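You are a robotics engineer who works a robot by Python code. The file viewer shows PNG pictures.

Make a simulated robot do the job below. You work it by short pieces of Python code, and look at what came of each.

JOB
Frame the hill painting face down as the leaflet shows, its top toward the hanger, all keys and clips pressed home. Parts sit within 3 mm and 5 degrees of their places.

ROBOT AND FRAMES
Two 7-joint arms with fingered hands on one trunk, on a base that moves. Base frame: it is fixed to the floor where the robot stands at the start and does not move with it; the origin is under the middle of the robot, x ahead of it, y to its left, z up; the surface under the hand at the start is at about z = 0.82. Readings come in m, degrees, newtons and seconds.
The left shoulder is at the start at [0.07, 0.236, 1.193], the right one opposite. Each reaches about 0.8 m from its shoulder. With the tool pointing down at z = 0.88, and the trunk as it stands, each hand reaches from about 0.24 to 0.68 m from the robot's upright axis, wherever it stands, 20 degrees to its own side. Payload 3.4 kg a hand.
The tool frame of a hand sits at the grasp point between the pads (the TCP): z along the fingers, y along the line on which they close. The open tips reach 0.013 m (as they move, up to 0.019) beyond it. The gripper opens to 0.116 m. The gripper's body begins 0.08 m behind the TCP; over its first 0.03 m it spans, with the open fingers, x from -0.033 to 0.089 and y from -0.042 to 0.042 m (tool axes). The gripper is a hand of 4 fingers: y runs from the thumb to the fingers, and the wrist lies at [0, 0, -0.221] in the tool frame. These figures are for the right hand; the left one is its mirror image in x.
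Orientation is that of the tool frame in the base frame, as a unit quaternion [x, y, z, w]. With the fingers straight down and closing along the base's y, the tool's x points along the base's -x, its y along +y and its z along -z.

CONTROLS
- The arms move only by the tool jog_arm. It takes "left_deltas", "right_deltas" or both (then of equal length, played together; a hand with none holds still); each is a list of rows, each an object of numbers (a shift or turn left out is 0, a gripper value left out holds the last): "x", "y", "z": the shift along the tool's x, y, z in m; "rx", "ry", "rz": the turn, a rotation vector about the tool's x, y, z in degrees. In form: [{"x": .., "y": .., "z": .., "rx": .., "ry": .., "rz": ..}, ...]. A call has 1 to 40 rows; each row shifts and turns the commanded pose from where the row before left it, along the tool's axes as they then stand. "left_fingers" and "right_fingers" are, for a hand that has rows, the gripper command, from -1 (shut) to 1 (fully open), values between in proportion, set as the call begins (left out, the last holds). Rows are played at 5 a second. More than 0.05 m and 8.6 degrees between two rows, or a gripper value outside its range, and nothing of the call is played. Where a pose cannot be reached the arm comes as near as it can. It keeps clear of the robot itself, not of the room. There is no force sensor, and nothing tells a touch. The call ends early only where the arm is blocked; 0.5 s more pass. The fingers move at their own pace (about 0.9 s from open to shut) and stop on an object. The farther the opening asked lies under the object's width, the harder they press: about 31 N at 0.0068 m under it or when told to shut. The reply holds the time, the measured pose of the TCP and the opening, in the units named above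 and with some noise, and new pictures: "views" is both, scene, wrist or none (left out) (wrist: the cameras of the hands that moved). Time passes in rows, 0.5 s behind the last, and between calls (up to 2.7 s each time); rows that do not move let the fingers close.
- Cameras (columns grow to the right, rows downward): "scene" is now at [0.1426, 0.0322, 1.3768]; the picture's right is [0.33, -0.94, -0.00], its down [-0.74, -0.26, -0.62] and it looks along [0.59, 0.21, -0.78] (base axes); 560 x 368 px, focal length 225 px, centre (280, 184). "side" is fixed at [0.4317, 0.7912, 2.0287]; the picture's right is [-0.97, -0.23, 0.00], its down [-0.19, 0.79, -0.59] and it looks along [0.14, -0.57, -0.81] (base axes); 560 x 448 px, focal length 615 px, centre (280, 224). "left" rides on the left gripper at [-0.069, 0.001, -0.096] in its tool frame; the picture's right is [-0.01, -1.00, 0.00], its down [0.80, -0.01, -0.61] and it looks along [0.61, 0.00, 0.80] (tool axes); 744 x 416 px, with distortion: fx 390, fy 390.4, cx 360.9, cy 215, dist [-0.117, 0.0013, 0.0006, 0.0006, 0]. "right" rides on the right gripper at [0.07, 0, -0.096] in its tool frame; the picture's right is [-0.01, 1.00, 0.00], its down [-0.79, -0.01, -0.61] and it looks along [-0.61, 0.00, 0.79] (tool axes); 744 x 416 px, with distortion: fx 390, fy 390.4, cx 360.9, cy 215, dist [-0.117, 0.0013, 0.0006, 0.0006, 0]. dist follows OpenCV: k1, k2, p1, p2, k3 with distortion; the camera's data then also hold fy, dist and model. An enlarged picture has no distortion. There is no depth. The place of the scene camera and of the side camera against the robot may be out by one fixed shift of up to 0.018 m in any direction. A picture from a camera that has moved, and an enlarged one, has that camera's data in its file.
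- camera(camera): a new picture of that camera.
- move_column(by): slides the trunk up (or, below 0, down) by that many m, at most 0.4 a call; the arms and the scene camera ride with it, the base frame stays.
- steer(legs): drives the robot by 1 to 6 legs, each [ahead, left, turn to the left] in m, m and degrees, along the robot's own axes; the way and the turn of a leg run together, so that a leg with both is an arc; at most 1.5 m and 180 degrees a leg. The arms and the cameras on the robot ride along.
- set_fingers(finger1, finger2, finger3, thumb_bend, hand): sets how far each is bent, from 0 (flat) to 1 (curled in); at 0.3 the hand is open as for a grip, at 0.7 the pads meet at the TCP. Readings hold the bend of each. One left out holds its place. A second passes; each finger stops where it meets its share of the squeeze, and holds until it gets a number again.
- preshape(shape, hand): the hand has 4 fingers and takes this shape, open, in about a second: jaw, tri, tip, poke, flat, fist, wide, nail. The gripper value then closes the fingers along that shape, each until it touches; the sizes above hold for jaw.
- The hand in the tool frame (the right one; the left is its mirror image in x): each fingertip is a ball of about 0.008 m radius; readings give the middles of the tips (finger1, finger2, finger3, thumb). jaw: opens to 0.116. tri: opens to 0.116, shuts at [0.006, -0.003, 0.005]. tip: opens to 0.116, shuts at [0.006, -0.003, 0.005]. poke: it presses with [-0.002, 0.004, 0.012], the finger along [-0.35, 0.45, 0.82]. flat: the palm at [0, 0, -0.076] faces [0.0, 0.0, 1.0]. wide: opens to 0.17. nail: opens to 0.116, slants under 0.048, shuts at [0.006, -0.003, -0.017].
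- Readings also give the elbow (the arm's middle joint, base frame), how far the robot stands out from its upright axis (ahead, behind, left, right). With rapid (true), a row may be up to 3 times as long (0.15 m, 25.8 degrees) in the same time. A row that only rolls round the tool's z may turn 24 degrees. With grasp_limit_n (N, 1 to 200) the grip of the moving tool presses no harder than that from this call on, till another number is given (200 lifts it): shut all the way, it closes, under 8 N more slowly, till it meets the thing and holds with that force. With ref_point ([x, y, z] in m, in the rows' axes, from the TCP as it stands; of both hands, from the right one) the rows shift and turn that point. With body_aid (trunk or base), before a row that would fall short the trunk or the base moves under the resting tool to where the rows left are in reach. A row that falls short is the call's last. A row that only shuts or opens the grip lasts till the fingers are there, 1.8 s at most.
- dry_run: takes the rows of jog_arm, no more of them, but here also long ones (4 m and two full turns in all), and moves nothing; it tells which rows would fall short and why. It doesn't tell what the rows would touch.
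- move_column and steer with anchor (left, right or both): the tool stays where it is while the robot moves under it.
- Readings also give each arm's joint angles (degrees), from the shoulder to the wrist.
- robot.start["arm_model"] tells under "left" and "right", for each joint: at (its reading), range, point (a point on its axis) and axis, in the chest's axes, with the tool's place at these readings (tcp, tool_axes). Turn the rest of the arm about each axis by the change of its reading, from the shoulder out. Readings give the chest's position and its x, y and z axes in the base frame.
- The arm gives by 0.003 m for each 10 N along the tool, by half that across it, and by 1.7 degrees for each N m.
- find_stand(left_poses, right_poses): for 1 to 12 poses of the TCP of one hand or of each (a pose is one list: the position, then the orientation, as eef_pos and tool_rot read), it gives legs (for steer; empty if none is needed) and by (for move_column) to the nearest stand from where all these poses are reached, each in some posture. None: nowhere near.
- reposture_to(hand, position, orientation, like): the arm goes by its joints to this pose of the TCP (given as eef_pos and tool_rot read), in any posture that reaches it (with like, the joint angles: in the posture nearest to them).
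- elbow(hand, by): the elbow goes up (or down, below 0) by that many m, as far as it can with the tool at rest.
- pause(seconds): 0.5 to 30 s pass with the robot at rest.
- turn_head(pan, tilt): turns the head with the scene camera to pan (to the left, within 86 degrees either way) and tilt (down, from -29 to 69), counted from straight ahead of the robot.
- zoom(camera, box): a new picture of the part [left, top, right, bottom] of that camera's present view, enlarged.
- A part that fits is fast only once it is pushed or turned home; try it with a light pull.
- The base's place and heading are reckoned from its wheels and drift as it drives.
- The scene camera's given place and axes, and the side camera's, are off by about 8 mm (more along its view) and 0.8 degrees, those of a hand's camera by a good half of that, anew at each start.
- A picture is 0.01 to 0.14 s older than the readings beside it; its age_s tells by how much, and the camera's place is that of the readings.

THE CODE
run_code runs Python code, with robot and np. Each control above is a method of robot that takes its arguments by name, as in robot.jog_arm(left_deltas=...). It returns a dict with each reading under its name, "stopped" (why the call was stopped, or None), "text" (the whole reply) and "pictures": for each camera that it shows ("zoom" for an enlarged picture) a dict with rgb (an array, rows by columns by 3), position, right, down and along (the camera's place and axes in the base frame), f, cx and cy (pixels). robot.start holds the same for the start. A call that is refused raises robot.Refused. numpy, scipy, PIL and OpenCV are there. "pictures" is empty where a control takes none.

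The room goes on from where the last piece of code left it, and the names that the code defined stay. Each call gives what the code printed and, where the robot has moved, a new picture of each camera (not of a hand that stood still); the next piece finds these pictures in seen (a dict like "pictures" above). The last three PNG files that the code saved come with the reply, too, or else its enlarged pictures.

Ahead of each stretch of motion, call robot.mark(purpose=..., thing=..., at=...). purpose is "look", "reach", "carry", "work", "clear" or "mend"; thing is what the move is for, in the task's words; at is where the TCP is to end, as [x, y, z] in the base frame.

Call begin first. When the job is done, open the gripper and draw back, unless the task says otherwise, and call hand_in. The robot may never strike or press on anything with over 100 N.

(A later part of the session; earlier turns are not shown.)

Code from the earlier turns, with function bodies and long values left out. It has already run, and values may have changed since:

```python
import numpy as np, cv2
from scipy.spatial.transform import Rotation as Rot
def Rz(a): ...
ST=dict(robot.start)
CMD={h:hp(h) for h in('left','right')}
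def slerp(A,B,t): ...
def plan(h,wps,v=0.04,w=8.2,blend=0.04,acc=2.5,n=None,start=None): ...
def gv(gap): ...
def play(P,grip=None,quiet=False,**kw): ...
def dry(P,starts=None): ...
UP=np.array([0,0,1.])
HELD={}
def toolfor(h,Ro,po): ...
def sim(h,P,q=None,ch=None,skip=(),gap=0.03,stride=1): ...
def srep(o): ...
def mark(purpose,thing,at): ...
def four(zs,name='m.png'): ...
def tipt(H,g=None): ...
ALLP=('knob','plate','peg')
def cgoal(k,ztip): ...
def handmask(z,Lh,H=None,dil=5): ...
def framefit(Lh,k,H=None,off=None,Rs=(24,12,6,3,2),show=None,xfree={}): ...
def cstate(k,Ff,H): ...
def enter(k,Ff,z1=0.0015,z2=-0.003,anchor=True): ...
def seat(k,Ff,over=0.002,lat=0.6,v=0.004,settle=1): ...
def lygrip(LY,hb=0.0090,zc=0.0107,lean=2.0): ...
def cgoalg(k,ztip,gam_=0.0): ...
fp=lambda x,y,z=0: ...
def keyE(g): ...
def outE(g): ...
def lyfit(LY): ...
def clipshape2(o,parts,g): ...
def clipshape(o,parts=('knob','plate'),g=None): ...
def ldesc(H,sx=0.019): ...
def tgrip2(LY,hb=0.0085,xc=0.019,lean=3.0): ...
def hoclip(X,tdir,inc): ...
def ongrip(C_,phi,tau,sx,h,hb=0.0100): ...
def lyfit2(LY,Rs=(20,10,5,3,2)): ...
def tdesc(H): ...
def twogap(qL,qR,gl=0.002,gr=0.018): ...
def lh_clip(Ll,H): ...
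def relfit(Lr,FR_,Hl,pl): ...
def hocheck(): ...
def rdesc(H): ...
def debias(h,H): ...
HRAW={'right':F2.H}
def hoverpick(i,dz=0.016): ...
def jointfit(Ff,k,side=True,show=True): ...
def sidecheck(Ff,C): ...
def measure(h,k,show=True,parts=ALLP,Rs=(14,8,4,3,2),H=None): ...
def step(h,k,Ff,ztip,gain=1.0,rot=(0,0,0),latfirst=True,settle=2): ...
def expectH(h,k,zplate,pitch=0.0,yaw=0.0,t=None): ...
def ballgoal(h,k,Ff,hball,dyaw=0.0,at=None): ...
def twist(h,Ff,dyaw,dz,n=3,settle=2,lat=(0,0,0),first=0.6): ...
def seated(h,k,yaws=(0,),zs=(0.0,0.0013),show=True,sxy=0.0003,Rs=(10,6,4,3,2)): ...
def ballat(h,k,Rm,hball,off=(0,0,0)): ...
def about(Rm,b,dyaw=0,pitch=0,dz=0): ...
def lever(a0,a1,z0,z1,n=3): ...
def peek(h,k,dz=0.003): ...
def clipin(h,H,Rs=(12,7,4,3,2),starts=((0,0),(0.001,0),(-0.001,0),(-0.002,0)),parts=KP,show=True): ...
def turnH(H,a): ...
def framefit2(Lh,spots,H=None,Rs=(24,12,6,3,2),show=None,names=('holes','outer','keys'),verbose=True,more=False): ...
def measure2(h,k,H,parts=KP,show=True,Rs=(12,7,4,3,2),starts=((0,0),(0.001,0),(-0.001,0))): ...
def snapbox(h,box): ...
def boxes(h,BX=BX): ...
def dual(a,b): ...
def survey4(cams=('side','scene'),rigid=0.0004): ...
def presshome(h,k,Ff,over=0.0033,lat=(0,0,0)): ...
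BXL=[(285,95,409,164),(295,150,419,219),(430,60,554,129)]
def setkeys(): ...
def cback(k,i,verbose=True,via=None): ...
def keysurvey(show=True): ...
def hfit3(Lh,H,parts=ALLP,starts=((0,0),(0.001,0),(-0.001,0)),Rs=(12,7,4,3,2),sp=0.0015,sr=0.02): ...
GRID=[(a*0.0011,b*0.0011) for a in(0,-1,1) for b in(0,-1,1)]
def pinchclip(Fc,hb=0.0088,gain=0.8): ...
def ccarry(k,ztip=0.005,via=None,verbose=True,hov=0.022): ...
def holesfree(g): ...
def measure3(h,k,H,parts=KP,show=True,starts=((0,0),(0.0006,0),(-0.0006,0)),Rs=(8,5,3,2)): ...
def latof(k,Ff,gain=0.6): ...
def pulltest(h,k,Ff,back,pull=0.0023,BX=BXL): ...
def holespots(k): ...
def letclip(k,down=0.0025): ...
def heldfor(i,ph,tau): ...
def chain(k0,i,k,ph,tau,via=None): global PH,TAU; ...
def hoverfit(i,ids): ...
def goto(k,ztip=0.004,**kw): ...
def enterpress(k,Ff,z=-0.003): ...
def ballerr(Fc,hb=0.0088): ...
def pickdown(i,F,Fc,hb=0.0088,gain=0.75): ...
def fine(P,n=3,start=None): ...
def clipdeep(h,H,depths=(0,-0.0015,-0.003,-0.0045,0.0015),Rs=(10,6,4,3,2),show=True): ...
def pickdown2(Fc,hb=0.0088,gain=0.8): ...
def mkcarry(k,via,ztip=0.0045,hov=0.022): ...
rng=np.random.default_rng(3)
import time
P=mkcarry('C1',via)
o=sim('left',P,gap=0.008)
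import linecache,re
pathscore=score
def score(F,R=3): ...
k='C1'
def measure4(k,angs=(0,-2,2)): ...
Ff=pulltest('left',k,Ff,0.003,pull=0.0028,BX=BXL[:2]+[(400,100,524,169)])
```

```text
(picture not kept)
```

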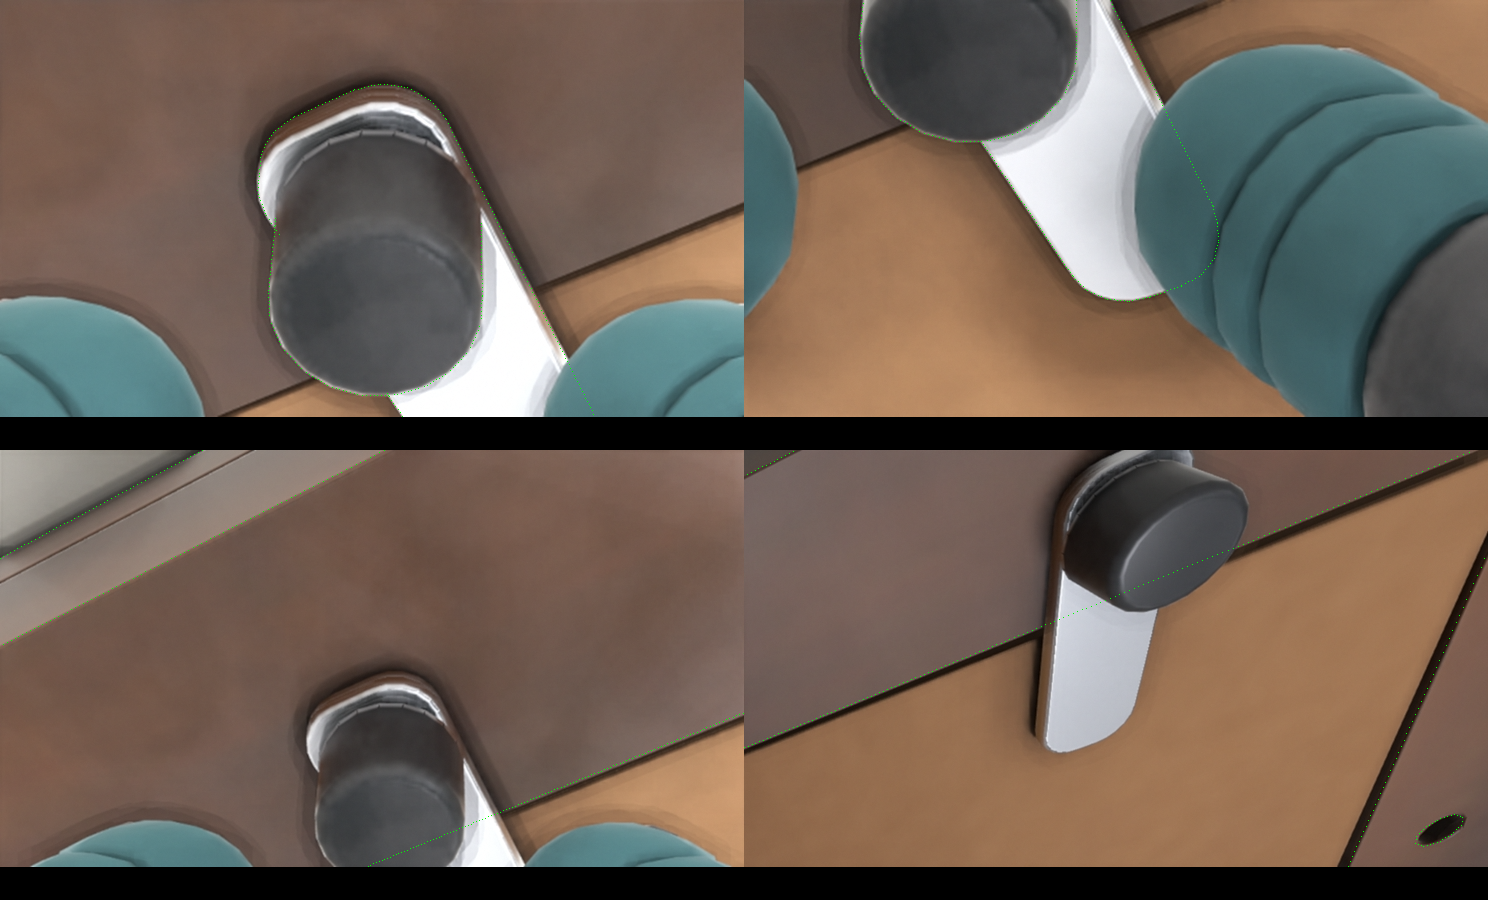

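```python
for ph,tau in [(12,9.5),(8,9.5),(16,9.5),(12,9)]:
    chain('C1',0,'B1',ph,tau)
PH,TAU=12,9.5
P=cback('C1',0); o=sim('left',P,gap=0.018); print(o['Q'].round(0)); print(np.array([p for p,_ in P]).round(3))
```

```text
Traceback (most recent call last):
  File "code502", line 3, in <module>
    chain('C1',0,'B1',ph,tau)
    ~~~~~^^^^^^^^^^^^^^^^^^^^
  File "code450", line 8, in chain
    P1=cback(k0,i,verbose=False); w,H=heldfor(i,ph,tau); CMD['left']=w; HELD['left']=H
  File "code434", line 7, in cback
    P=plan('left',W,v=0.048,w=8.4,blend=0.05)
TypeError: 'int' object is not callable
at 672 s; pictures: none, as the robot has not moved
```

```python
import dis,types,builtins
def allnames(c):
    s=set(c.co_names)
    for k_ in c.co_consts:
        if isinstance(k_,types.CodeType): s|=allnames(k_)
    return s
print(sorted(allnames(plan.__code__)))
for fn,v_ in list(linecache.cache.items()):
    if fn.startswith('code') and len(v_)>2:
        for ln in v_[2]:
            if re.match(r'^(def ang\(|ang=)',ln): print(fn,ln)
mine={'r','im','a','Rg','knob','lat','out','H0','H','ang','dR','F_','Hd','Lh','n','rng','best','via','t0','sc','v','s','P','o','hits','fn','src','m','h','nm','f','e','p','Rm','ph','tau','k','time','re'}
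for nm_,f_ in list(globals().items()):
    if isinstance(f_,types.FunctionType):
        gl={i.argval for i in dis.get_instructions(f_) if i.opname=='LOAD_GLOBAL'}
        def sub(c):
            s_=set()
            for k_ in c.co_consts:
                if isinstance(k_,types.CodeType): s_|={i.argval for i in dis.get_instructions(k_) if i.opname=='LOAD_GLOBAL'}|sub(k_)
            return s_
        x_=(gl|sub(f_.__code__))&mine
        if x_: print(nm_,x_)
```

```text
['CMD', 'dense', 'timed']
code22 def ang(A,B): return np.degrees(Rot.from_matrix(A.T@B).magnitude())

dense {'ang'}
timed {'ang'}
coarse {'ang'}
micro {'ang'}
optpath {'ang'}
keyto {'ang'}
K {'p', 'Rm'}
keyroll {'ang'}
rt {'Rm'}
at 672 s; pictures: none, as the robot has not moved
```

```python
def ang(A,B): return np.degrees(Rot.from_matrix(A.T@B).magnitude())
for ph_,tau_ in [(12,9.5),(8,9.5),(16,9.5),(12,9)]:
    chain('C1',0,'B1',ph_,tau_)
PH,TAU=12,9.5
P=cback('C1',0); o=sim('left',P,gap=0.018); print(o['Q'].round(0)); print(np.array([p_ for p_,_ in P]).round(3))
```

```text
0 B1 12 9.5 16 17 ({'e': 0.0, 'self': 0.051, 'lim': 7.025, 'leaf': 0.03, 'dP': 0.025, 'dGl': 0.03, 'dBk': 0.027, 'dM': 0.025, 'dFi': 0.019, 'wall': 0.022, 'table': 0.052}, [-2.0, 28.0, -56.0, 121.0, 5.0, -98.0, 9.0]) every row is in reach
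0 B1 8 9.5 16 17 ({'e': 0.0, 'self': 0.051, 'lim': 7.031, 'leaf': 0.03, 'dP': 0.026, 'dGl': 0.03, 'dBk': 0.027, 'dM': 0.024, 'dFi': 0.018, 'wall': 0.022, 'table': 0.052}, [-2.0, 28.0, -56.0, 121.0, 4.0, -97.0, 5.0]) every row is in reach
0 B1 16 9.5 16 17 ({'e': 0.0, 'self': 0.052, 'lim': 7.019, 'leaf': 0.03, 'dP': 0.024, 'dGl': 0.03, 'dBk': 0.028, 'dM': 0.027, 'dFi': 0.02, 'wall': 0.023, 'table': 0.052}, [-1.0, 28.0, -56.0, 121.0, 5.0, -99.0, 13.0]) every row is in reach
0 B1 12 9 16 17 ({'e': 0.0, 'self': 0.053, 'lim': 7.029, 'leaf': 0.03, 'dP': 0.025, 'dGl': 0.03, 'dBk': 0.027, 'dM': 0.026, 'dFi': 0.019, 'wall': 0.021, 'table': 0.052}, [-1.0, 28.0, -56.0, 121.0, 5.0, -98.0, 9.0]) every row is in reach
C1 0 16 ({'e': 0.0, 'lim': 7.025, 'leaf': 0.03, 'dP': 0.024, 'dGl': 0.035, 'dBk': 0.049, 'dM': 0.034, 'dFi': 0.018, 'wall': 0.022, 'table': 0.068}, [37.0, 45.0, -30.0, 45.0, 49.0, -69.0, -60.0]) every row is in reach
[[  22.   14.  -46.   93.   19. -106.   45.]
 [  19.   18.  -44.  100.   20. -108.   45.]
 [  13.   26.  -42.  109.   22. -108.   44.]
 [   7.   34.  -39.  117.   24. -106.   44.]
 [  -1.   43.  -35.  124.   26. -102.   43.]
 [ -11.   53.  -28.  130.   30.  -95.   43.]
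 [ -18.   62.  -21.  129.   36.  -86.   38.]
 [ -18.   67.  -17.  124.   42.  -80.   29.]
 [ -17.   70.  -15.  117.   47.  -75.   19.]
 [ -13.   71.  -15.  109.   52.  -72.    7.]
 [  -7.   70.  -16.  100.   55.  -70.   -7.]
 [   1.   66.  -18.   89.   56.  -70.  -21.]
 [  15.   60.  -23.   75.   55.  -72.  -36.]
 [  28.   52.  -27.   60.   52.  -72.  -50.]
 [  36.   46.  -29.   48.   50.  -70.  -59.]
 [  37.   45.  -30.   45.   49.  -69.  -60.]]
[[ 0.49  -0.045  0.88 ]
 [ 0.483 -0.023  0.889]
 [ 0.469  0.019  0.89 ]
 [ 0.456  0.063  0.89 ]
 [ 0.442  0.107  0.89 ]
 [ 0.43   0.152  0.891]
 [ 0.447  0.193  0.891]
 [ 0.484  0.22   0.891]
 [ 0.522  0.246  0.891]
 [ 0.56   0.272  0.89 ]
 [ 0.598  0.298  0.89 ]
 [ 0.637  0.323  0.89 ]
 [ 0.683  0.329  0.889]
 [ 0.725  0.319  0.887]
 [ 0.749  0.313  0.879]
 [ 0.749  0.313  0.869]]
at 672 s; pictures: scene, side
```

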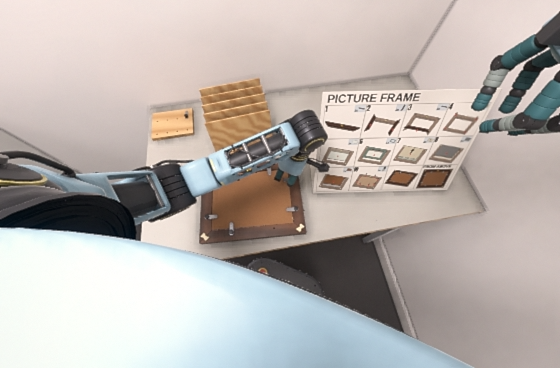

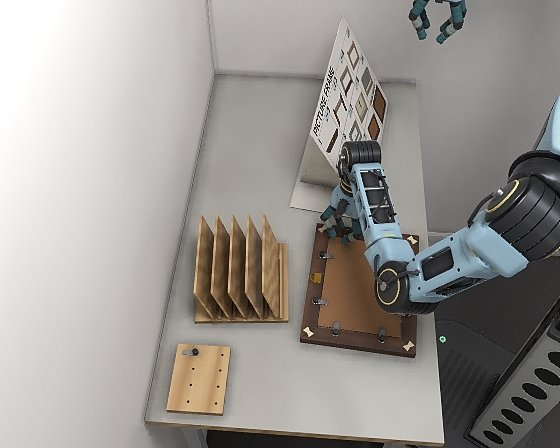

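```python
def rowclear(P,gap=0.018):
    q=None
    for i_,w_ in enumerate(P):
        o_=sim('left',[w_],q=q,gap=gap); q=o_['Q'][-1]
        print(i_,w_[0].round(3),{x:round(float(o_[x]),3) for x in('dP','dGl','dBk','dM','dFi','wall','self')},round(q[1]))
P=cback('C1',0,via=[((0.43,0.19,0.892),0.12),((0.63,0.335,0.893),0.66)]); rowclear(P)
```

```text
C1 0 16 ({'e': 0.0, 'lim': 7.093, 'leaf': 0.03, 'dP': 0.034, 'dGl': 0.047, 'dBk': 0.046, 'dM': 0.032, 'dFi': 0.018, 'wall': 0.022, 'table': 0.068}, [37.0, 45.0, -29.0, 45.0, 49.0, -69.0, -60.0]) every row is in reach
0 [ 0.49  -0.045  0.88 ] {'dP': 0.109, 'dGl': 0.141, 'dBk': 0.173, 'dM': 0.206, 'dFi': 0.238, 'wall': 0.315, 'self': 0.146} 14
1 [ 0.484 -0.022  0.889] {'dP': 0.109, 'dGl': 0.141, 'dBk': 0.174, 'dM': 0.207, 'dFi': 0.24, 'wall': 0.317, 'self': 0.153} 19
2 [0.473 0.02  0.89 ] {'dP': 0.109, 'dGl': 0.142, 'dBk': 0.174, 'dM': 0.208, 'dFi': 0.24, 'wall': 0.32, 'self': 0.158} 26
3 [0.462 0.065 0.89 ] {'dP': 0.11, 'dGl': 0.142, 'dBk': 0.175, 'dM': 0.208, 'dFi': 0.241, 'wall': 0.324, 'self': 0.159} 34
4 [0.45  0.109 0.891] {'dP': 0.111, 'dGl': 0.143, 'dBk': 0.176, 'dM': 0.209, 'dFi': 0.241, 'wall': 0.328, 'self': 0.149} 43
5 [0.44  0.154 0.892] {'dP': 0.111, 'dGl': 0.143, 'dBk': 0.176, 'dM': 0.209, 'dFi': 0.242, 'wall': 0.332, 'self': 0.135} 53
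6 [0.448 0.198 0.892] {'dP': 0.095, 'dGl': 0.127, 'dBk': 0.159, 'dM': 0.193, 'dFi': 0.225, 'wall': 0.317, 'self': 0.131} 63
7 [0.483 0.228 0.892] {'dP': 0.064, 'dGl': 0.094, 'dBk': 0.125, 'dM': 0.158, 'dFi': 0.19, 'wall': 0.28, 'self': 0.14} 70
8 [0.52  0.255 0.892] {'dP': 0.044, 'dGl': 0.065, 'dBk': 0.093, 'dM': 0.124, 'dFi': 0.155, 'wall': 0.241, 'self': 0.149} 73
9 [0.557 0.282 0.893] {'dP': 0.034, 'dGl': 0.053, 'dBk': 0.071, 'dM': 0.096, 'dFi': 0.124, 'wall': 0.202, 'self': 0.158} 74
10 [0.595 0.309 0.893] {'dP': 0.048, 'dGl': 0.047, 'dBk': 0.063, 'dM': 0.079, 'dFi': 0.1, 'wall': 0.164, 'self': 0.168} 72
11 [0.636 0.328 0.892] {'dP': 0.072, 'dGl': 0.056, 'dBk': 0.054, 'dM': 0.066, 'dFi': 0.079, 'wall': 0.123, 'self': 0.18} 67
12 [0.682 0.325 0.89 ] {'dP': 0.069, 'dGl': 0.065, 'dBk': 0.046, 'dM': 0.041, 'dFi': 0.052, 'wall': 0.083, 'self': 0.193} 59
13 [0.725 0.317 0.887] {'dP': 0.069, 'dGl': 0.06, 'dBk': 0.056, 'dM': 0.032, 'dFi': 0.025, 'wall': 0.045, 'self': 0.207} 52
14 [0.749 0.313 0.879] {'dP': 0.073, 'dGl': 0.056, 'dBk': 0.052, 'dM': 0.041, 'dFi': 0.018, 'wall': 0.022, 'self': 0.216} 46
15 [0.749 0.313 0.869] {'dP': 0.071, 'dGl': 0.053, 'dBk': 0.049, 'dM': 0.043, 'dFi': 0.019, 'wall': 0.022, 'self': 0.217} 45
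at 672 s; pictures: scene, side
```

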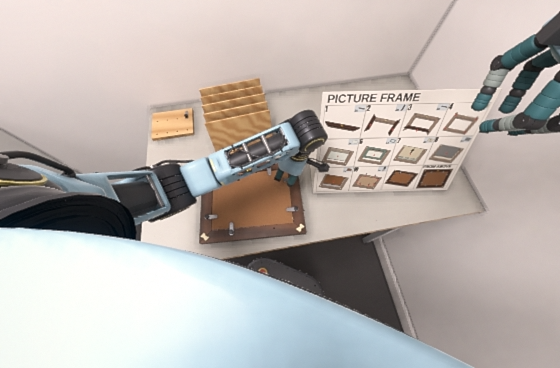

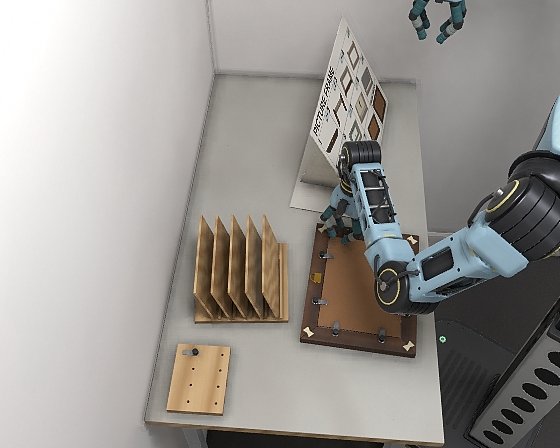

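```python
i=0; mark('reach','last clip',P[-1][0]); play({'left':P+[P[-1]]},{'left':gv(0.018)},quiet=True); print(ST['left_fingertips'],ST['time_s'],ST.get('stopped'),ST['left_joint angles'])
F,Fc=hoverfit(0,[0])
```

```text
[[-0.0187, 0.0175, 0.005], [0.0191, 0.0174, 0.0052], [0.0189, -0.0176, 0.0049], [-0.0189, -0.0171, 0.0042]] 675.6 None [37.3, 44.9, -29.5, 44.9, 49.0, -68.6, -59.9]
true-cmd [1.36 1.14 0.4 ] [-0.12  0.01 -0.27] true-read [-1.93  0.17 -0.13] ball-knob x,y,h [ 1.68 -0.63 25.22] [(121, 0.4)]
ball in clip [ 2.23  0.96 24.23] raw [ 2.23  0.96 24.23] clip rpy in world [-0.1  0.1  9.8] [183, 162, 122, 113, 103, 80, 79, 73, 62]
err from hover place [ 1.75  1.22 -0.57]
at 676 s; pictures: scene, left, side, t.png, m.png
```

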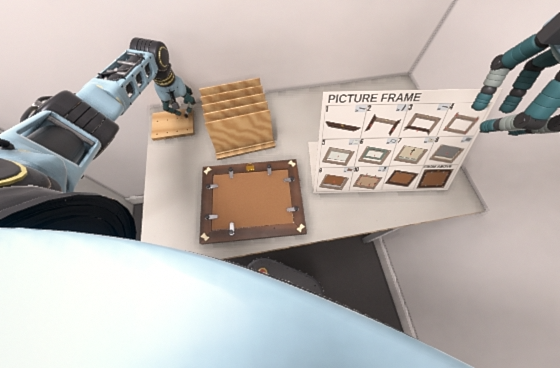

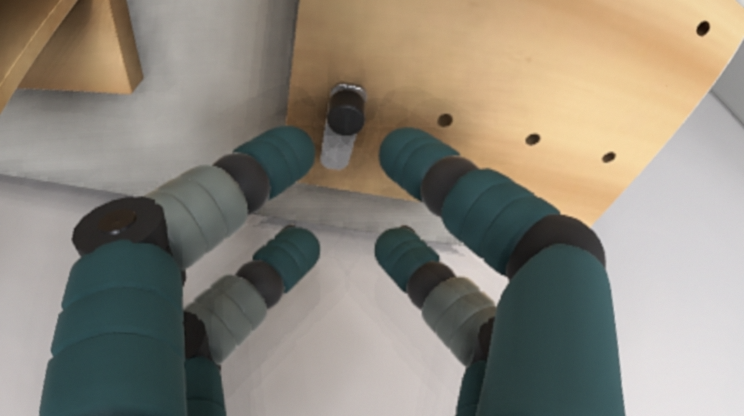

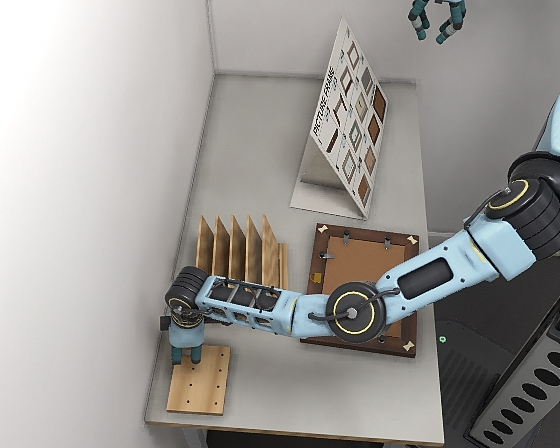

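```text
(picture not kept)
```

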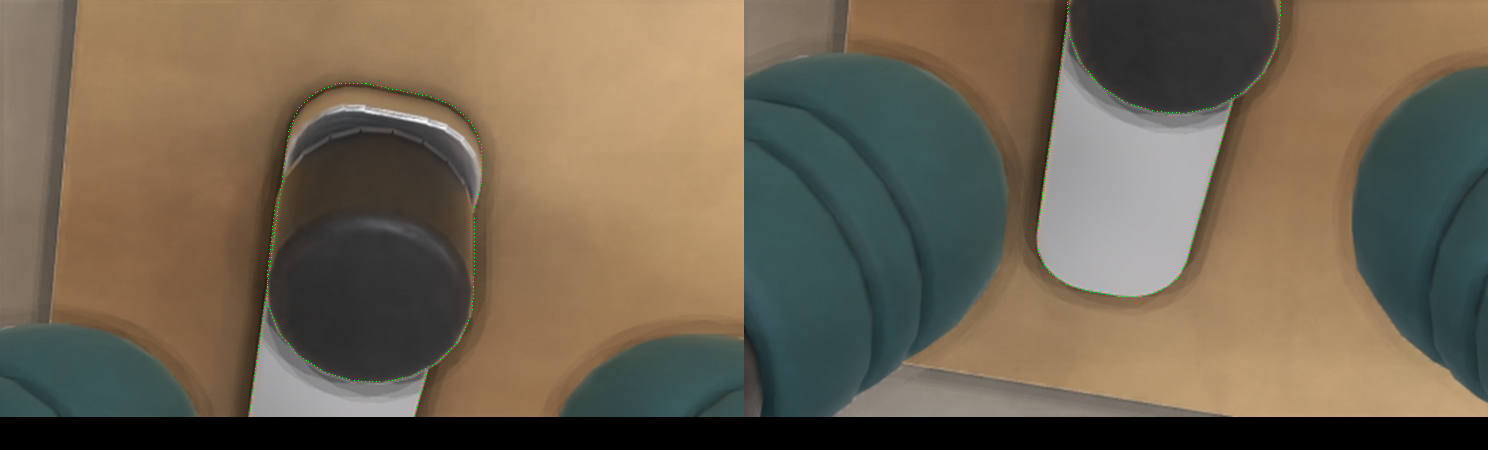

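```python
Fc=pickdown2(Fc)
four([np.array(Fc.draw(z_,['H'],scale=1)) for z_ in(Fc.z,Fc.z2)])
```

```text
ball in clip [1.53 0.15 9.12] raw [1.53 0.15 9.12] clip rpy in world [-0.5 -0.   9.9] [174, 173, 116, 111, 108, 103, 77, 75, 54]
err [1.21 0.31 0.31]
at 677 s; pictures: scene, left, side, t.png, m.png
```

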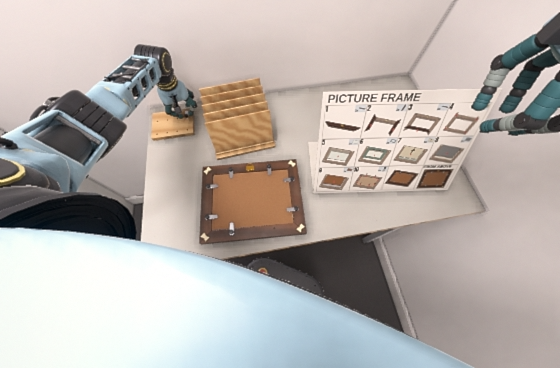

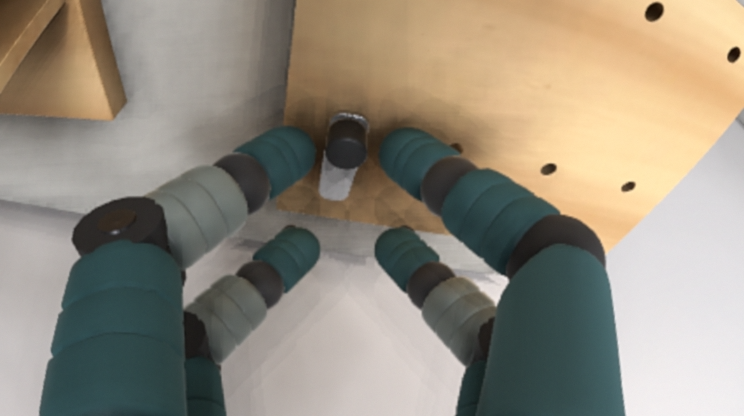

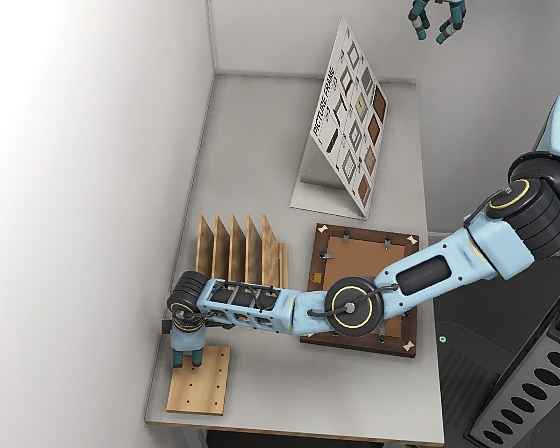

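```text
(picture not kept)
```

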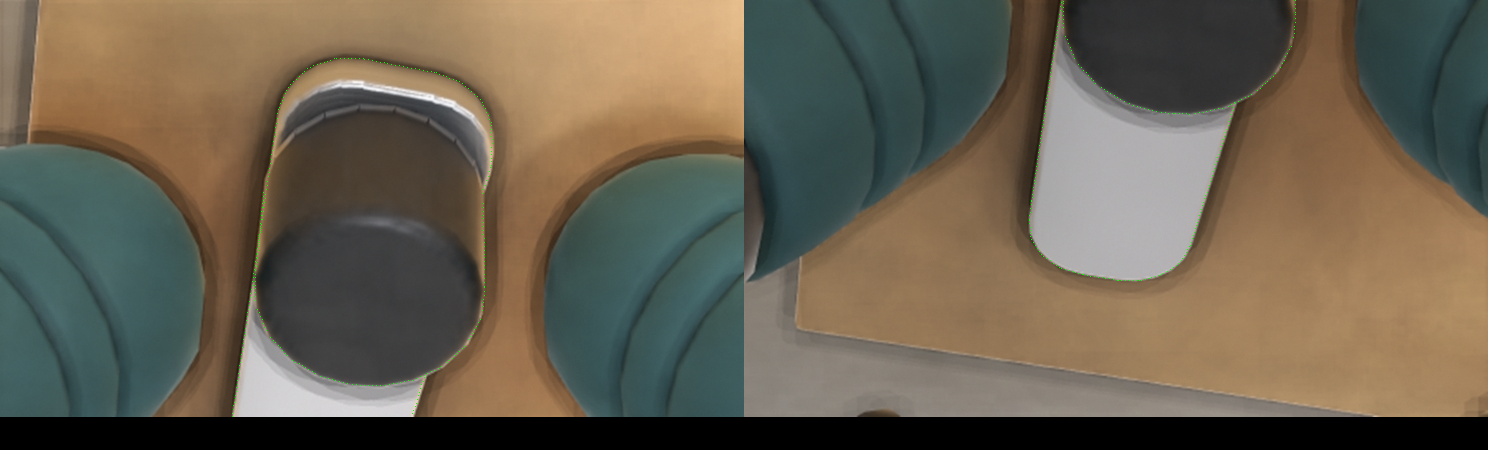

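```python
Fc=pinchclip(Fc,hb=0.009)
```

```text
corr [-0.96 -0.24 -0.09]
ball in clip [ 1.81 -0.07  8.  ] raw [ 1.81 -0.07  8.  ] clip rpy in world [-0.1  0.1  9.9] [196, 195, 179, 175, 129, 118, 88, 80, 67]
still off [ 1.51  0.13 -1.01]
at 677 s; pictures: scene, side, t.png
```

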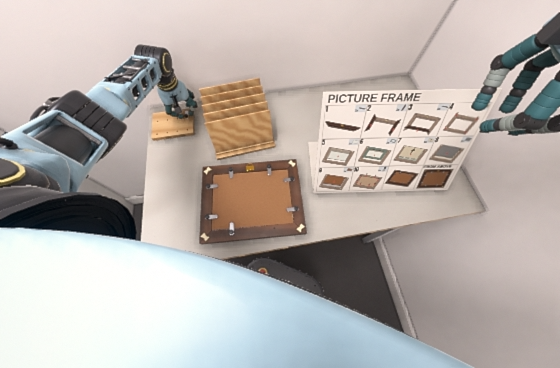

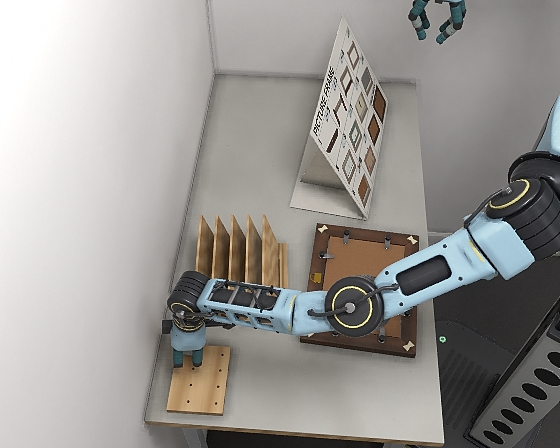

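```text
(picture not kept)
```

```python
Fc=pinchclip(Fc,hb=0.009)
```

```text
corr [-1.21 -0.1   0.81]
ball in clip [-0.97 -0.7   8.78] raw [-0.97 -0.7   8.78] clip rpy in world [0.2 0.2 9.8] [186, 164, 133, 96, 66, 64, 58, 56, 29]
still off [-1.11 -0.96 -0.22]
at 679 s; pictures: scene, side, t.png
```

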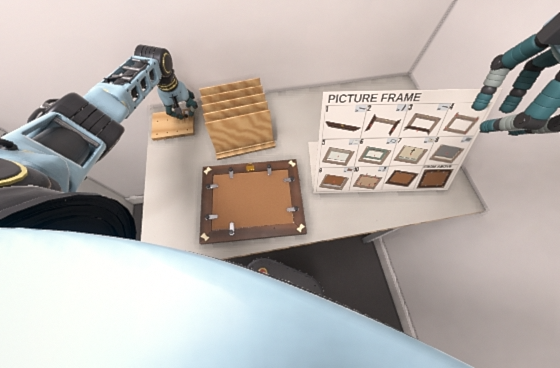

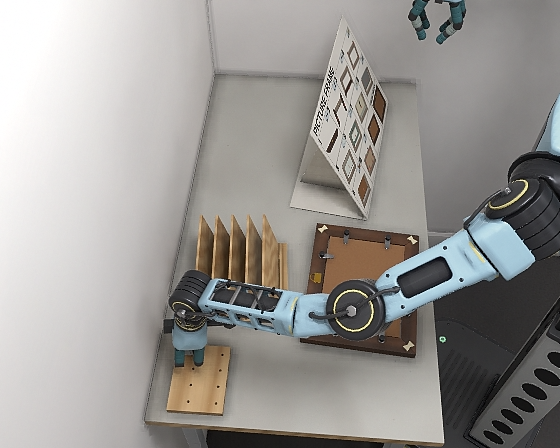

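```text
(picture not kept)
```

```python
pl,Rl=CMD['left']; d=-ballerr(Fc,0.009)*0.5; q=(pl+d,Rl); Hg=(Fc.H[0],Fc.H[1]-Rl.T@d)
play({'left':[q,q,q,q]},{'left':-1},quiet=True,grasp_limit_n=7); print(ST['left_fingertips'],ST['time_s'])
Fc=clipin('left',Hg,starts=GRID); HELD['left']=Fc.Hd; HRAW['left']=Fc.H
```

```text
[[-0.0193, 0.0107, 0.0051], [0.0194, 0.0055, 0.0042], [0.0187, -0.0055, 0.0034], [-0.0192, -0.0116, 0.0053]] 680.3
ball in clip [-1.38 -0.35  9.49] raw [-1.38 -0.35  9.49] clip rpy in world [-0.   0.2  7.9] [107, 107, 106, 80, 68, 68, 62, 58, 32]
at 680 s; pictures: scene, left, side, t.png, m.png
```

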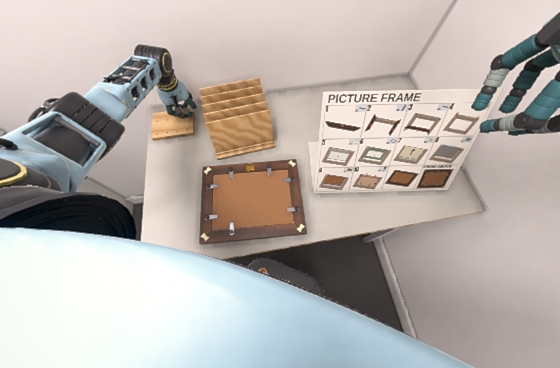

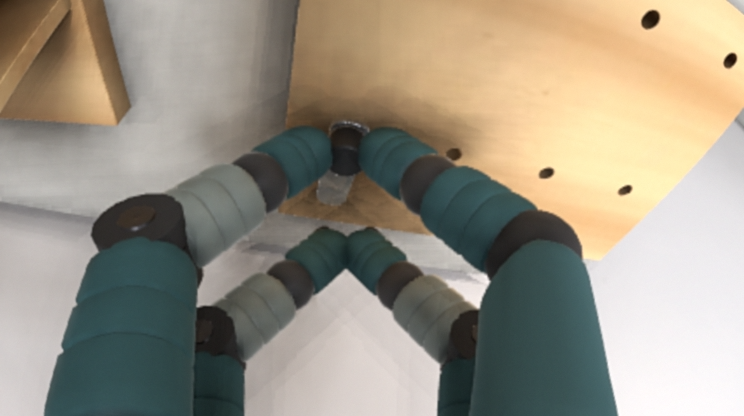

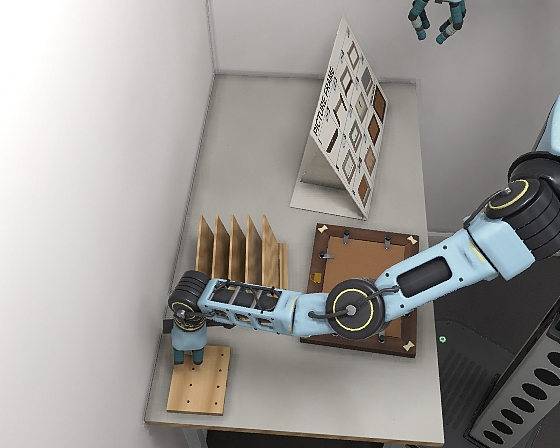

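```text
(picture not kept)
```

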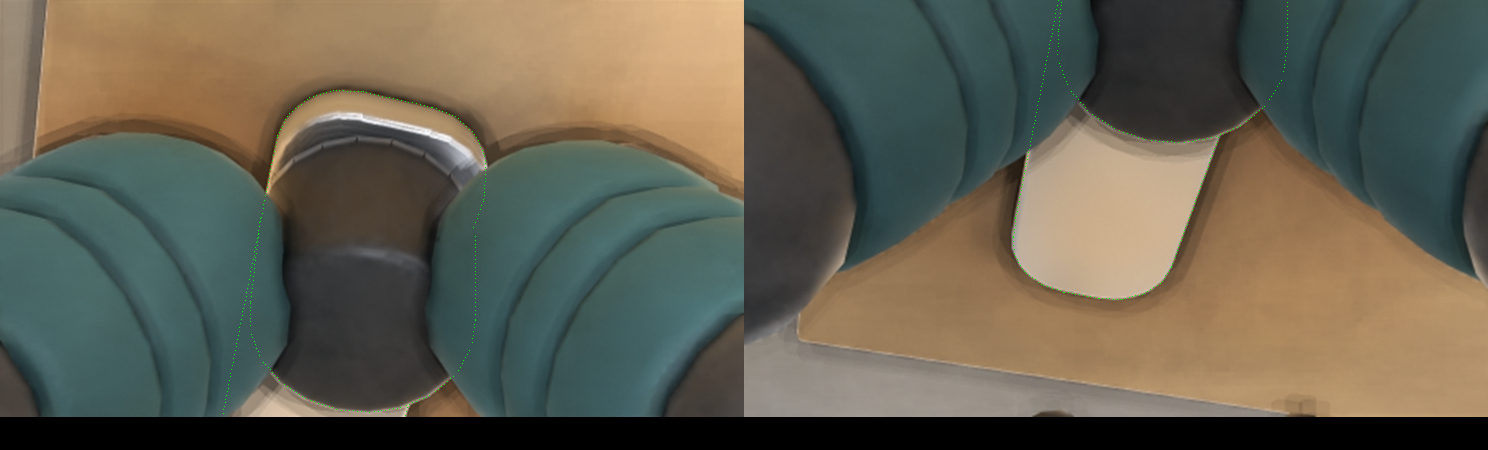

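```python
p,Rm=CMD['left']; k='B1'
mark('carry','last clip to its hole in the frame',toolfor('left',*cgoal(k,0.0045))[0])
play({'left':[(p+UP*0.002,Rm),(p+UP*0.004,Rm)]},quiet=True)
print(ST['left_fingertips'],ST['time_s'],ST.get('stopped'))
Fc=clipin('left',HRAW['left'],starts=GRID)
```

```text
[[-0.0189, 0.0127, 0.0045], [0.0194, 0.0055, 0.0042], [0.0187, -0.0055, 0.0034], [-0.0192, -0.0116, 0.0053]] 681.1 None
ball in clip [-1.46 -0.17  9.59] raw [-1.46 -0.17  9.59] clip rpy in world [0.4 1.8 7.5] [112, 112, 112, 103, 90, 64, 60, 60, 55]
at 681 s; pictures: scene, left, side, t.png, m.png
```

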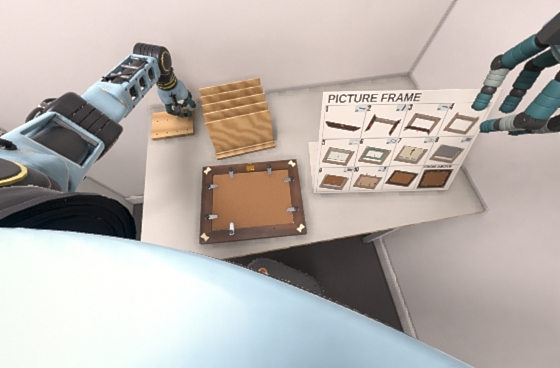

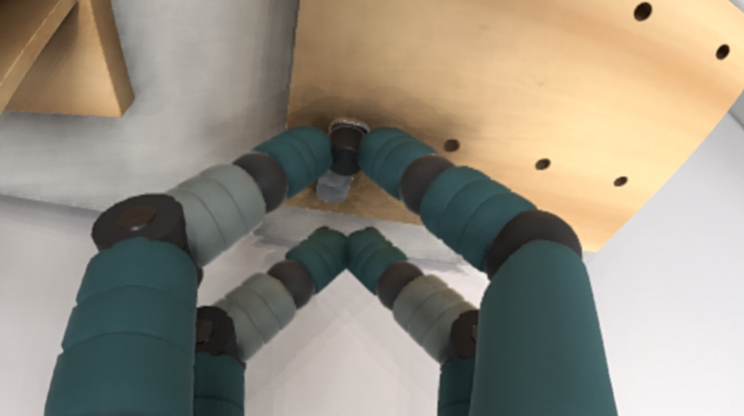

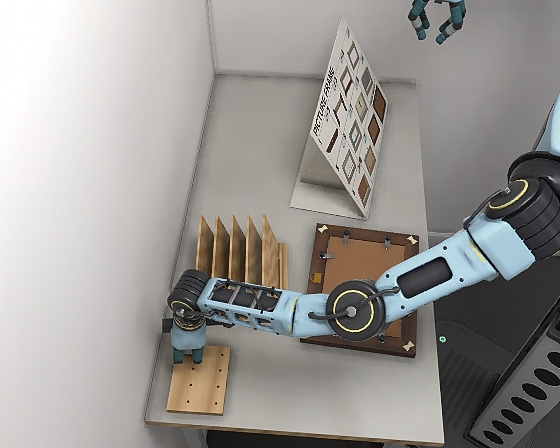

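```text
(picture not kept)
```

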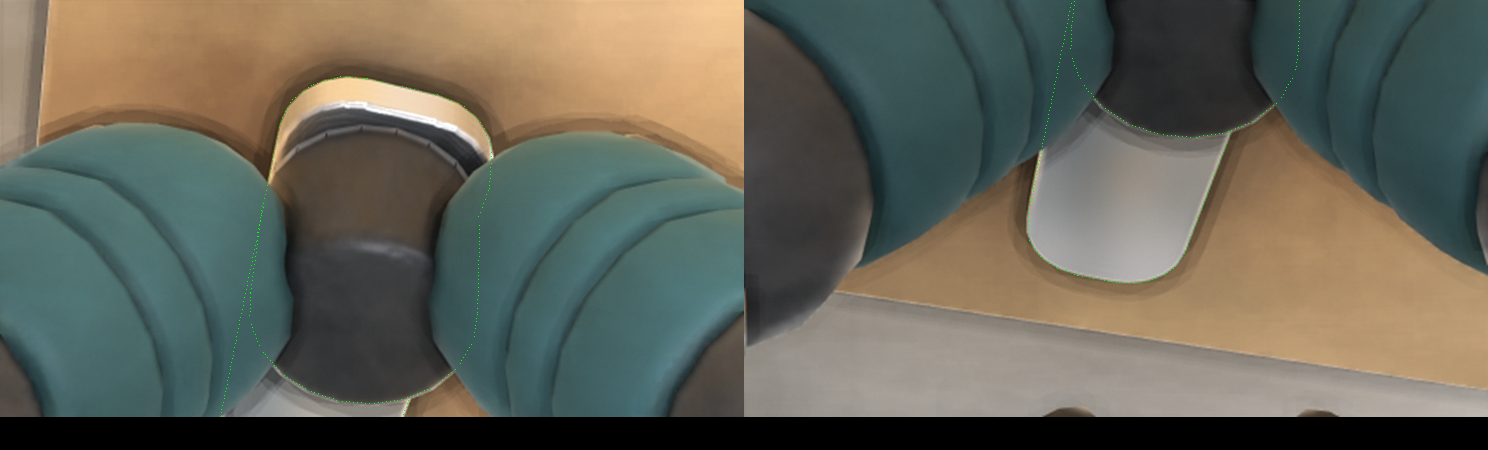

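```python
HELD['left']=Fc.Hd; HRAW['left']=Fc.H
for via_ in ([((0.55,0.29,0.905),0.3)],[((0.58,0.325,0.895),0.35)],[((0.6,0.325,0.893),0.35),((0.47,0.23,0.893),0.65)]):
    print(pathscore('B1',via_)); P=mkcarry('B1',via_); print(srep(sim('left',P,gap=0.008)))
rowclear(mkcarry('B1',[((0.58,0.325,0.895),0.35)]),gap=0.008)
```

```text
(np.float64(167.3839026840871), np.float64(91.7277862913597), np.float64(0.017735400137655778), np.float64(0.11945763443397571), 18, np.float64(0.5783194763695271))
({'e': 0.0, 'self': 0.042, 'lim': 9.476, 'dP': 0.037, 'dGl': 0.03, 'dBk': 0.026, 'dM': 0.024, 'dFi': 0.018, 'wall': 0.025, 'table': 0.061}, [-2.0, 27.0, -56.0, 125.0, 1.0, -101.0, 11.0])
(np.float64(168.55706645955533), np.float64(92.79387602901348), np.float64(0.017838313917315732), np.float64(0.11945763690895757), 18, np.float64(0.5894046847529993))
({'e': 0.0, 'self': 0.042, 'lim': 10.198, 'dP': 0.04, 'dGl': 0.049, 'dBk': 0.039, 'dM': 0.028, 'dFi': 0.018, 'wall': 0.025, 'table': 0.061}, [-3.0, 27.0, -56.0, 125.0, 1.0, -101.0, 11.0])
(np.float64(173.19976528645174), np.float64(96.0638057420342), np.float64(0.01784453349535592), np.float64(0.11945763755069642), 18, np.float64(0.5938687989579104))
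({'e': 0.0, 'self': 0.041, 'lim': 7.747, 'dP': 0.049, 'dGl': 0.049, 'dBk': 0.04, 'dM': 0.028, 'dFi': 0.018, 'wall': 0.025, 'table': 0.061}, [-4.0, 26.0, -55.0, 125.0, 0.0, -101.0, 10.0])
0 [0.746 0.311 0.863] {'dP': 0.067, 'dGl': 0.049, 'dBk': 0.047, 'dM': 0.042, 'dFi': 0.02, 'wall': 0.025, 'self': 0.216} 45
1 [0.746 0.311 0.874] {'dP': 0.07, 'dGl': 0.053, 'dBk': 0.05, 'dM': 0.04, 'dFi': 0.018, 'wall': 0.025, 'self': 0.215} 46
2 [0.745 0.312 0.882] {'dP': 0.073, 'dGl': 0.056, 'dBk': 0.054, 'dM': 0.038, 'dFi': 0.018, 'wall': 0.026, 'self': 0.213} 48
3 [0.721 0.314 0.887] {'dP': 0.07, 'dGl': 0.062, 'dBk': 0.05, 'dM': 0.028, 'dFi': 0.026, 'wall': 0.05, 'self': 0.204} 53
4 [0.68  0.317 0.889] {'dP': 0.076, 'dGl': 0.054, 'dBk': 0.039, 'dM': 0.041, 'dFi': 0.045, 'wall': 0.09, 'self': 0.191} 61
5 [0.637 0.32  0.892] {'dP': 0.061, 'dGl': 0.051, 'dBk': 0.056, 'dM': 0.06, 'dFi': 0.077, 'wall': 0.132, 'self': 0.178} 70
6 [0.594 0.317 0.894] {'dP': 0.059, 'dGl': 0.063, 'dBk': 0.07, 'dM': 0.088, 'dFi': 0.112, 'wall': 0.175, 'self': 0.165} 82
7 [0.558 0.294 0.895] {'dP': 0.05, 'dGl': 0.06, 'dBk': 0.083, 'dM': 0.11, 'dFi': 0.139, 'wall': 0.214, 'self': 0.155} 93
8 [0.532 0.259 0.895] {'dP': 0.04, 'dGl': 0.067, 'dBk': 0.098, 'dM': 0.13, 'dFi': 0.162, 'wall': 0.246, 'self': 0.148} 85
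9 [0.507 0.224 0.895] {'dP': 0.06, 'dGl': 0.093, 'dBk': 0.123, 'dM': 0.155, 'dFi': 0.187, 'wall': 0.277, 'self': 0.14} 75
10 [0.482 0.189 0.895] {'dP': 0.085, 'dGl': 0.117, 'dBk': 0.149, 'dM': 0.183, 'dFi': 0.215, 'wall': 0.308, 'self': 0.132} 68
11 [0.456 0.154 0.894] {'dP': 0.116, 'dGl': 0.148, 'dBk': 0.181, 'dM': 0.214, 'dFi': 0.247, 'wall': 0.339, 'self': 0.127} 60
12 [0.431 0.119 0.894] {'dP': 0.148, 'dGl': 0.18, 'dBk': 0.213, 'dM': 0.246, 'dFi': 0.279, 'wall': 0.37, 'self': 0.125} 53
13 [0.406 0.084 0.894] {'dP': 0.18, 'dGl': 0.212, 'dBk': 0.245, 'dM': 0.279, 'dFi': 0.311, 'wall': 0.402, 'self': 0.094} 45
14 [0.38  0.049 0.894] {'dP': 0.212, 'dGl': 0.245, 'dBk': 0.277, 'dM': 0.311, 'dFi': 0.344, 'wall': 0.433, 'self': 0.066} 37
15 [0.356 0.016 0.894] {'dP': 0.243, 'dGl': 0.275, 'dBk': 0.308, 'dM': 0.342, 'dFi': 0.375, 'wall': 0.462, 'self': 0.047} 30
16 [0.346 0.001 0.881] {'dP': 0.253, 'dGl': 0.286, 'dBk': 0.319, 'dM': 0.353, 'dFi': 0.386, 'wall': 0.475, 'self': 0.042} 27
17 [0.346 0.001 0.872] {'dP': 0.252, 'dGl': 0.285, 'dBk': 0.318, 'dM': 0.352, 'dFi': 0.385, 'wall': 0.475, 'self': 0.042} 27
at 681 s; pictures: none, as the robot has not moved
```

```python
def mkcarry2(k,via,ztip=0.0045,hov=0.022):
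    p,Rm=CMD['left']; w=toolfor('left',*cgoal(k,ztip)); p1=p+UP*0.012
    W=[(p1+UP*0.012,Rm,0.012)]+[(np.array(x),Rz(np.radians(yw))@slerp(Rm,w[1],t)) for x,t,yw in via]+[(w[0]+UP*hov,w[1],0.018),w]
    return [(p+UP*0.005,Rm),(p1,Rm)]+plan('left',W,v=0.045,w=8.4,blend=0.05,start=(p1,Rm))
def ps2(via):
    P_=mkcarry2('B1',via); o_=sim('left',P_,gap=0.008); o2=sim('left',P_[4:],q=o_['Q'][3],gap=0.008)
    j2=o_['Q'][:,1].max(); clr=min(o2[x] for x in('dP','dGl','dBk','dM','dFi')); L_=sum(np.linalg.norm(P_[i_+1][0]-P_[i_][0]) for i_ in range(len(P_)-1))
    pen=max(0,0.028-clr)*3000+o_['e']*1e4+max(0,5-o_['lim'])*3+max(0,0.04-o_['self'])*1000+max(0,0.0175-o_['dFi'])*3000
    return max(j2,77)+pen+len(P_)*0.5+L_*20+0.1*sum(abs(v_[2]) for v_ in via),round(j2,1),round(clr,3),len(P_),round(L_,3)
v0=[((0.62,0.31,0.89),0.35,10.),((0.5,0.225,0.89),0.6,10.)]; bst=(ps2(v0),v0); print(bst); t0=time.time()
while time.time()-t0<45:
    s_=rng.choice([0.3,1.0])
    vv=[(tuple(float(u) for u in np.clip(np.array(x)+rng.normal(0,1,3)*[0.02,0.02,0.004]*s_,[0.3,-0.1,0.889],[0.7,0.4,0.93]).round(3)),t,round(float(yw+rng.normal()*8*s_))) for x,t,yw in bst[1]]
    sc_=ps2(vv)
    if sc_[0]<bst[0][0]: bst=(sc_,vv)
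print(bst)
```

```text
((np.float64(100.11232329980241), np.float64(76.0), np.float64(0.03), 18, np.float64(0.569)), [((0.62, 0.31, 0.89), 0.35, 10.0), ((0.5, 0.225, 0.89), 0.6, 10.0)])
((np.float64(99.4711009440833), np.float64(76.9), np.float64(0.028), 18, np.float64(0.57)), [((0.617, 0.314, 0.891), 0.35, 3), ((0.498, 0.216, 0.892), 0.6, 8)])
at 681 s; pictures: none, as the robot has not moved
```

```python
vv=[((0.617,0.314,0.891),0.35,3),((0.498,0.216,0.892),0.6,6)]; print(ps2(vv))
P=mkcarry2('B1',vv); dr=dry({'left':P+[P[-1]]}); print(dr,'lowest tip',min((p_+R_@tipt(HELD['left']))[2] for p_,R_ in P[3:-3]))
if dr=='every row is in reach':
    mark('carry','last clip to its hole in the frame',P[-1][0]); play({'left':P+[P[-1]]},quiet=True); print(ST['left_fingertips'],ST['time_s'],ST.get('stopped'),ST['left_joint angles'])
    Ff=measure3('left',k,HRAW['left'],parts=ALLP,starts=GRID,Rs=(12,8,5,3,2))
```

```text
(np.float64(99.48291659189046), np.float64(77.2), np.float64(0.028), 18, np.float64(0.57))
every row is in reach lowest tip 0.8566543112729296
[[-0.0189, 0.0127, 0.0045], [0.019, 0.0076, 0.0036], [0.0188, -0.0068, 0.0032], [-0.0192, -0.0116, 0.0053]] 685.9 None [0.0, 29.2, -57.6, 124.7, 4.3, -100.5, 12.9]
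left true-cmd [-0.13  1.43  0.93] [-0.24  0.34  0.02] true-read [-3.79 -0.55  0.27] [-0.08  0.    0.1 ]  sc [242, 242, 242, 242, 242, 242, 242, 242, 242, 230]
  tip (in,side,up) [1.26 1.42 4.67] plate [ 1.2   1.35 13.74] rpy [ 0.44 -0.38  1.42] | ball in clip [-2.65  0.02 10.49] fit [126, 123, 122, 122, 121, 119, 60, 60, 58]
at 686 s; pictures: scene, left, side, t.png, m.png
```

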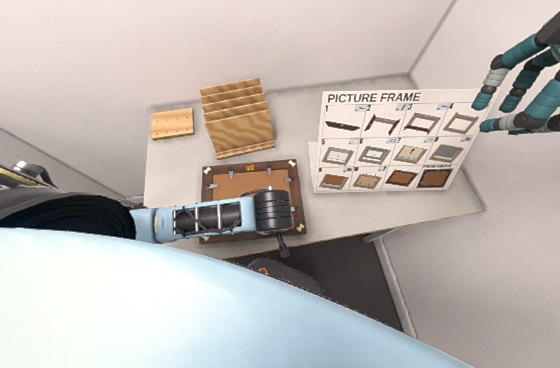

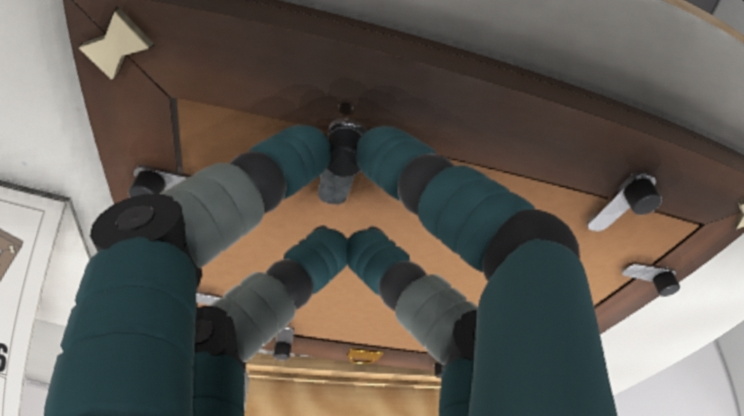

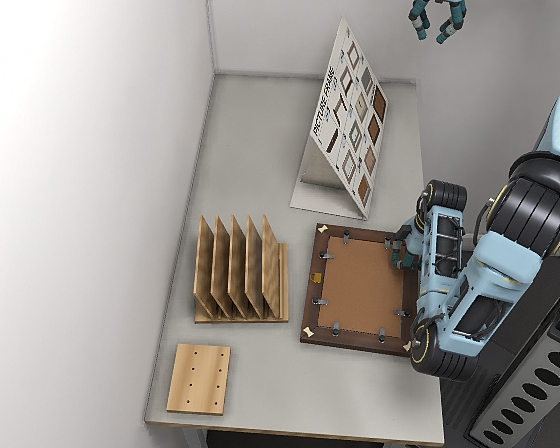

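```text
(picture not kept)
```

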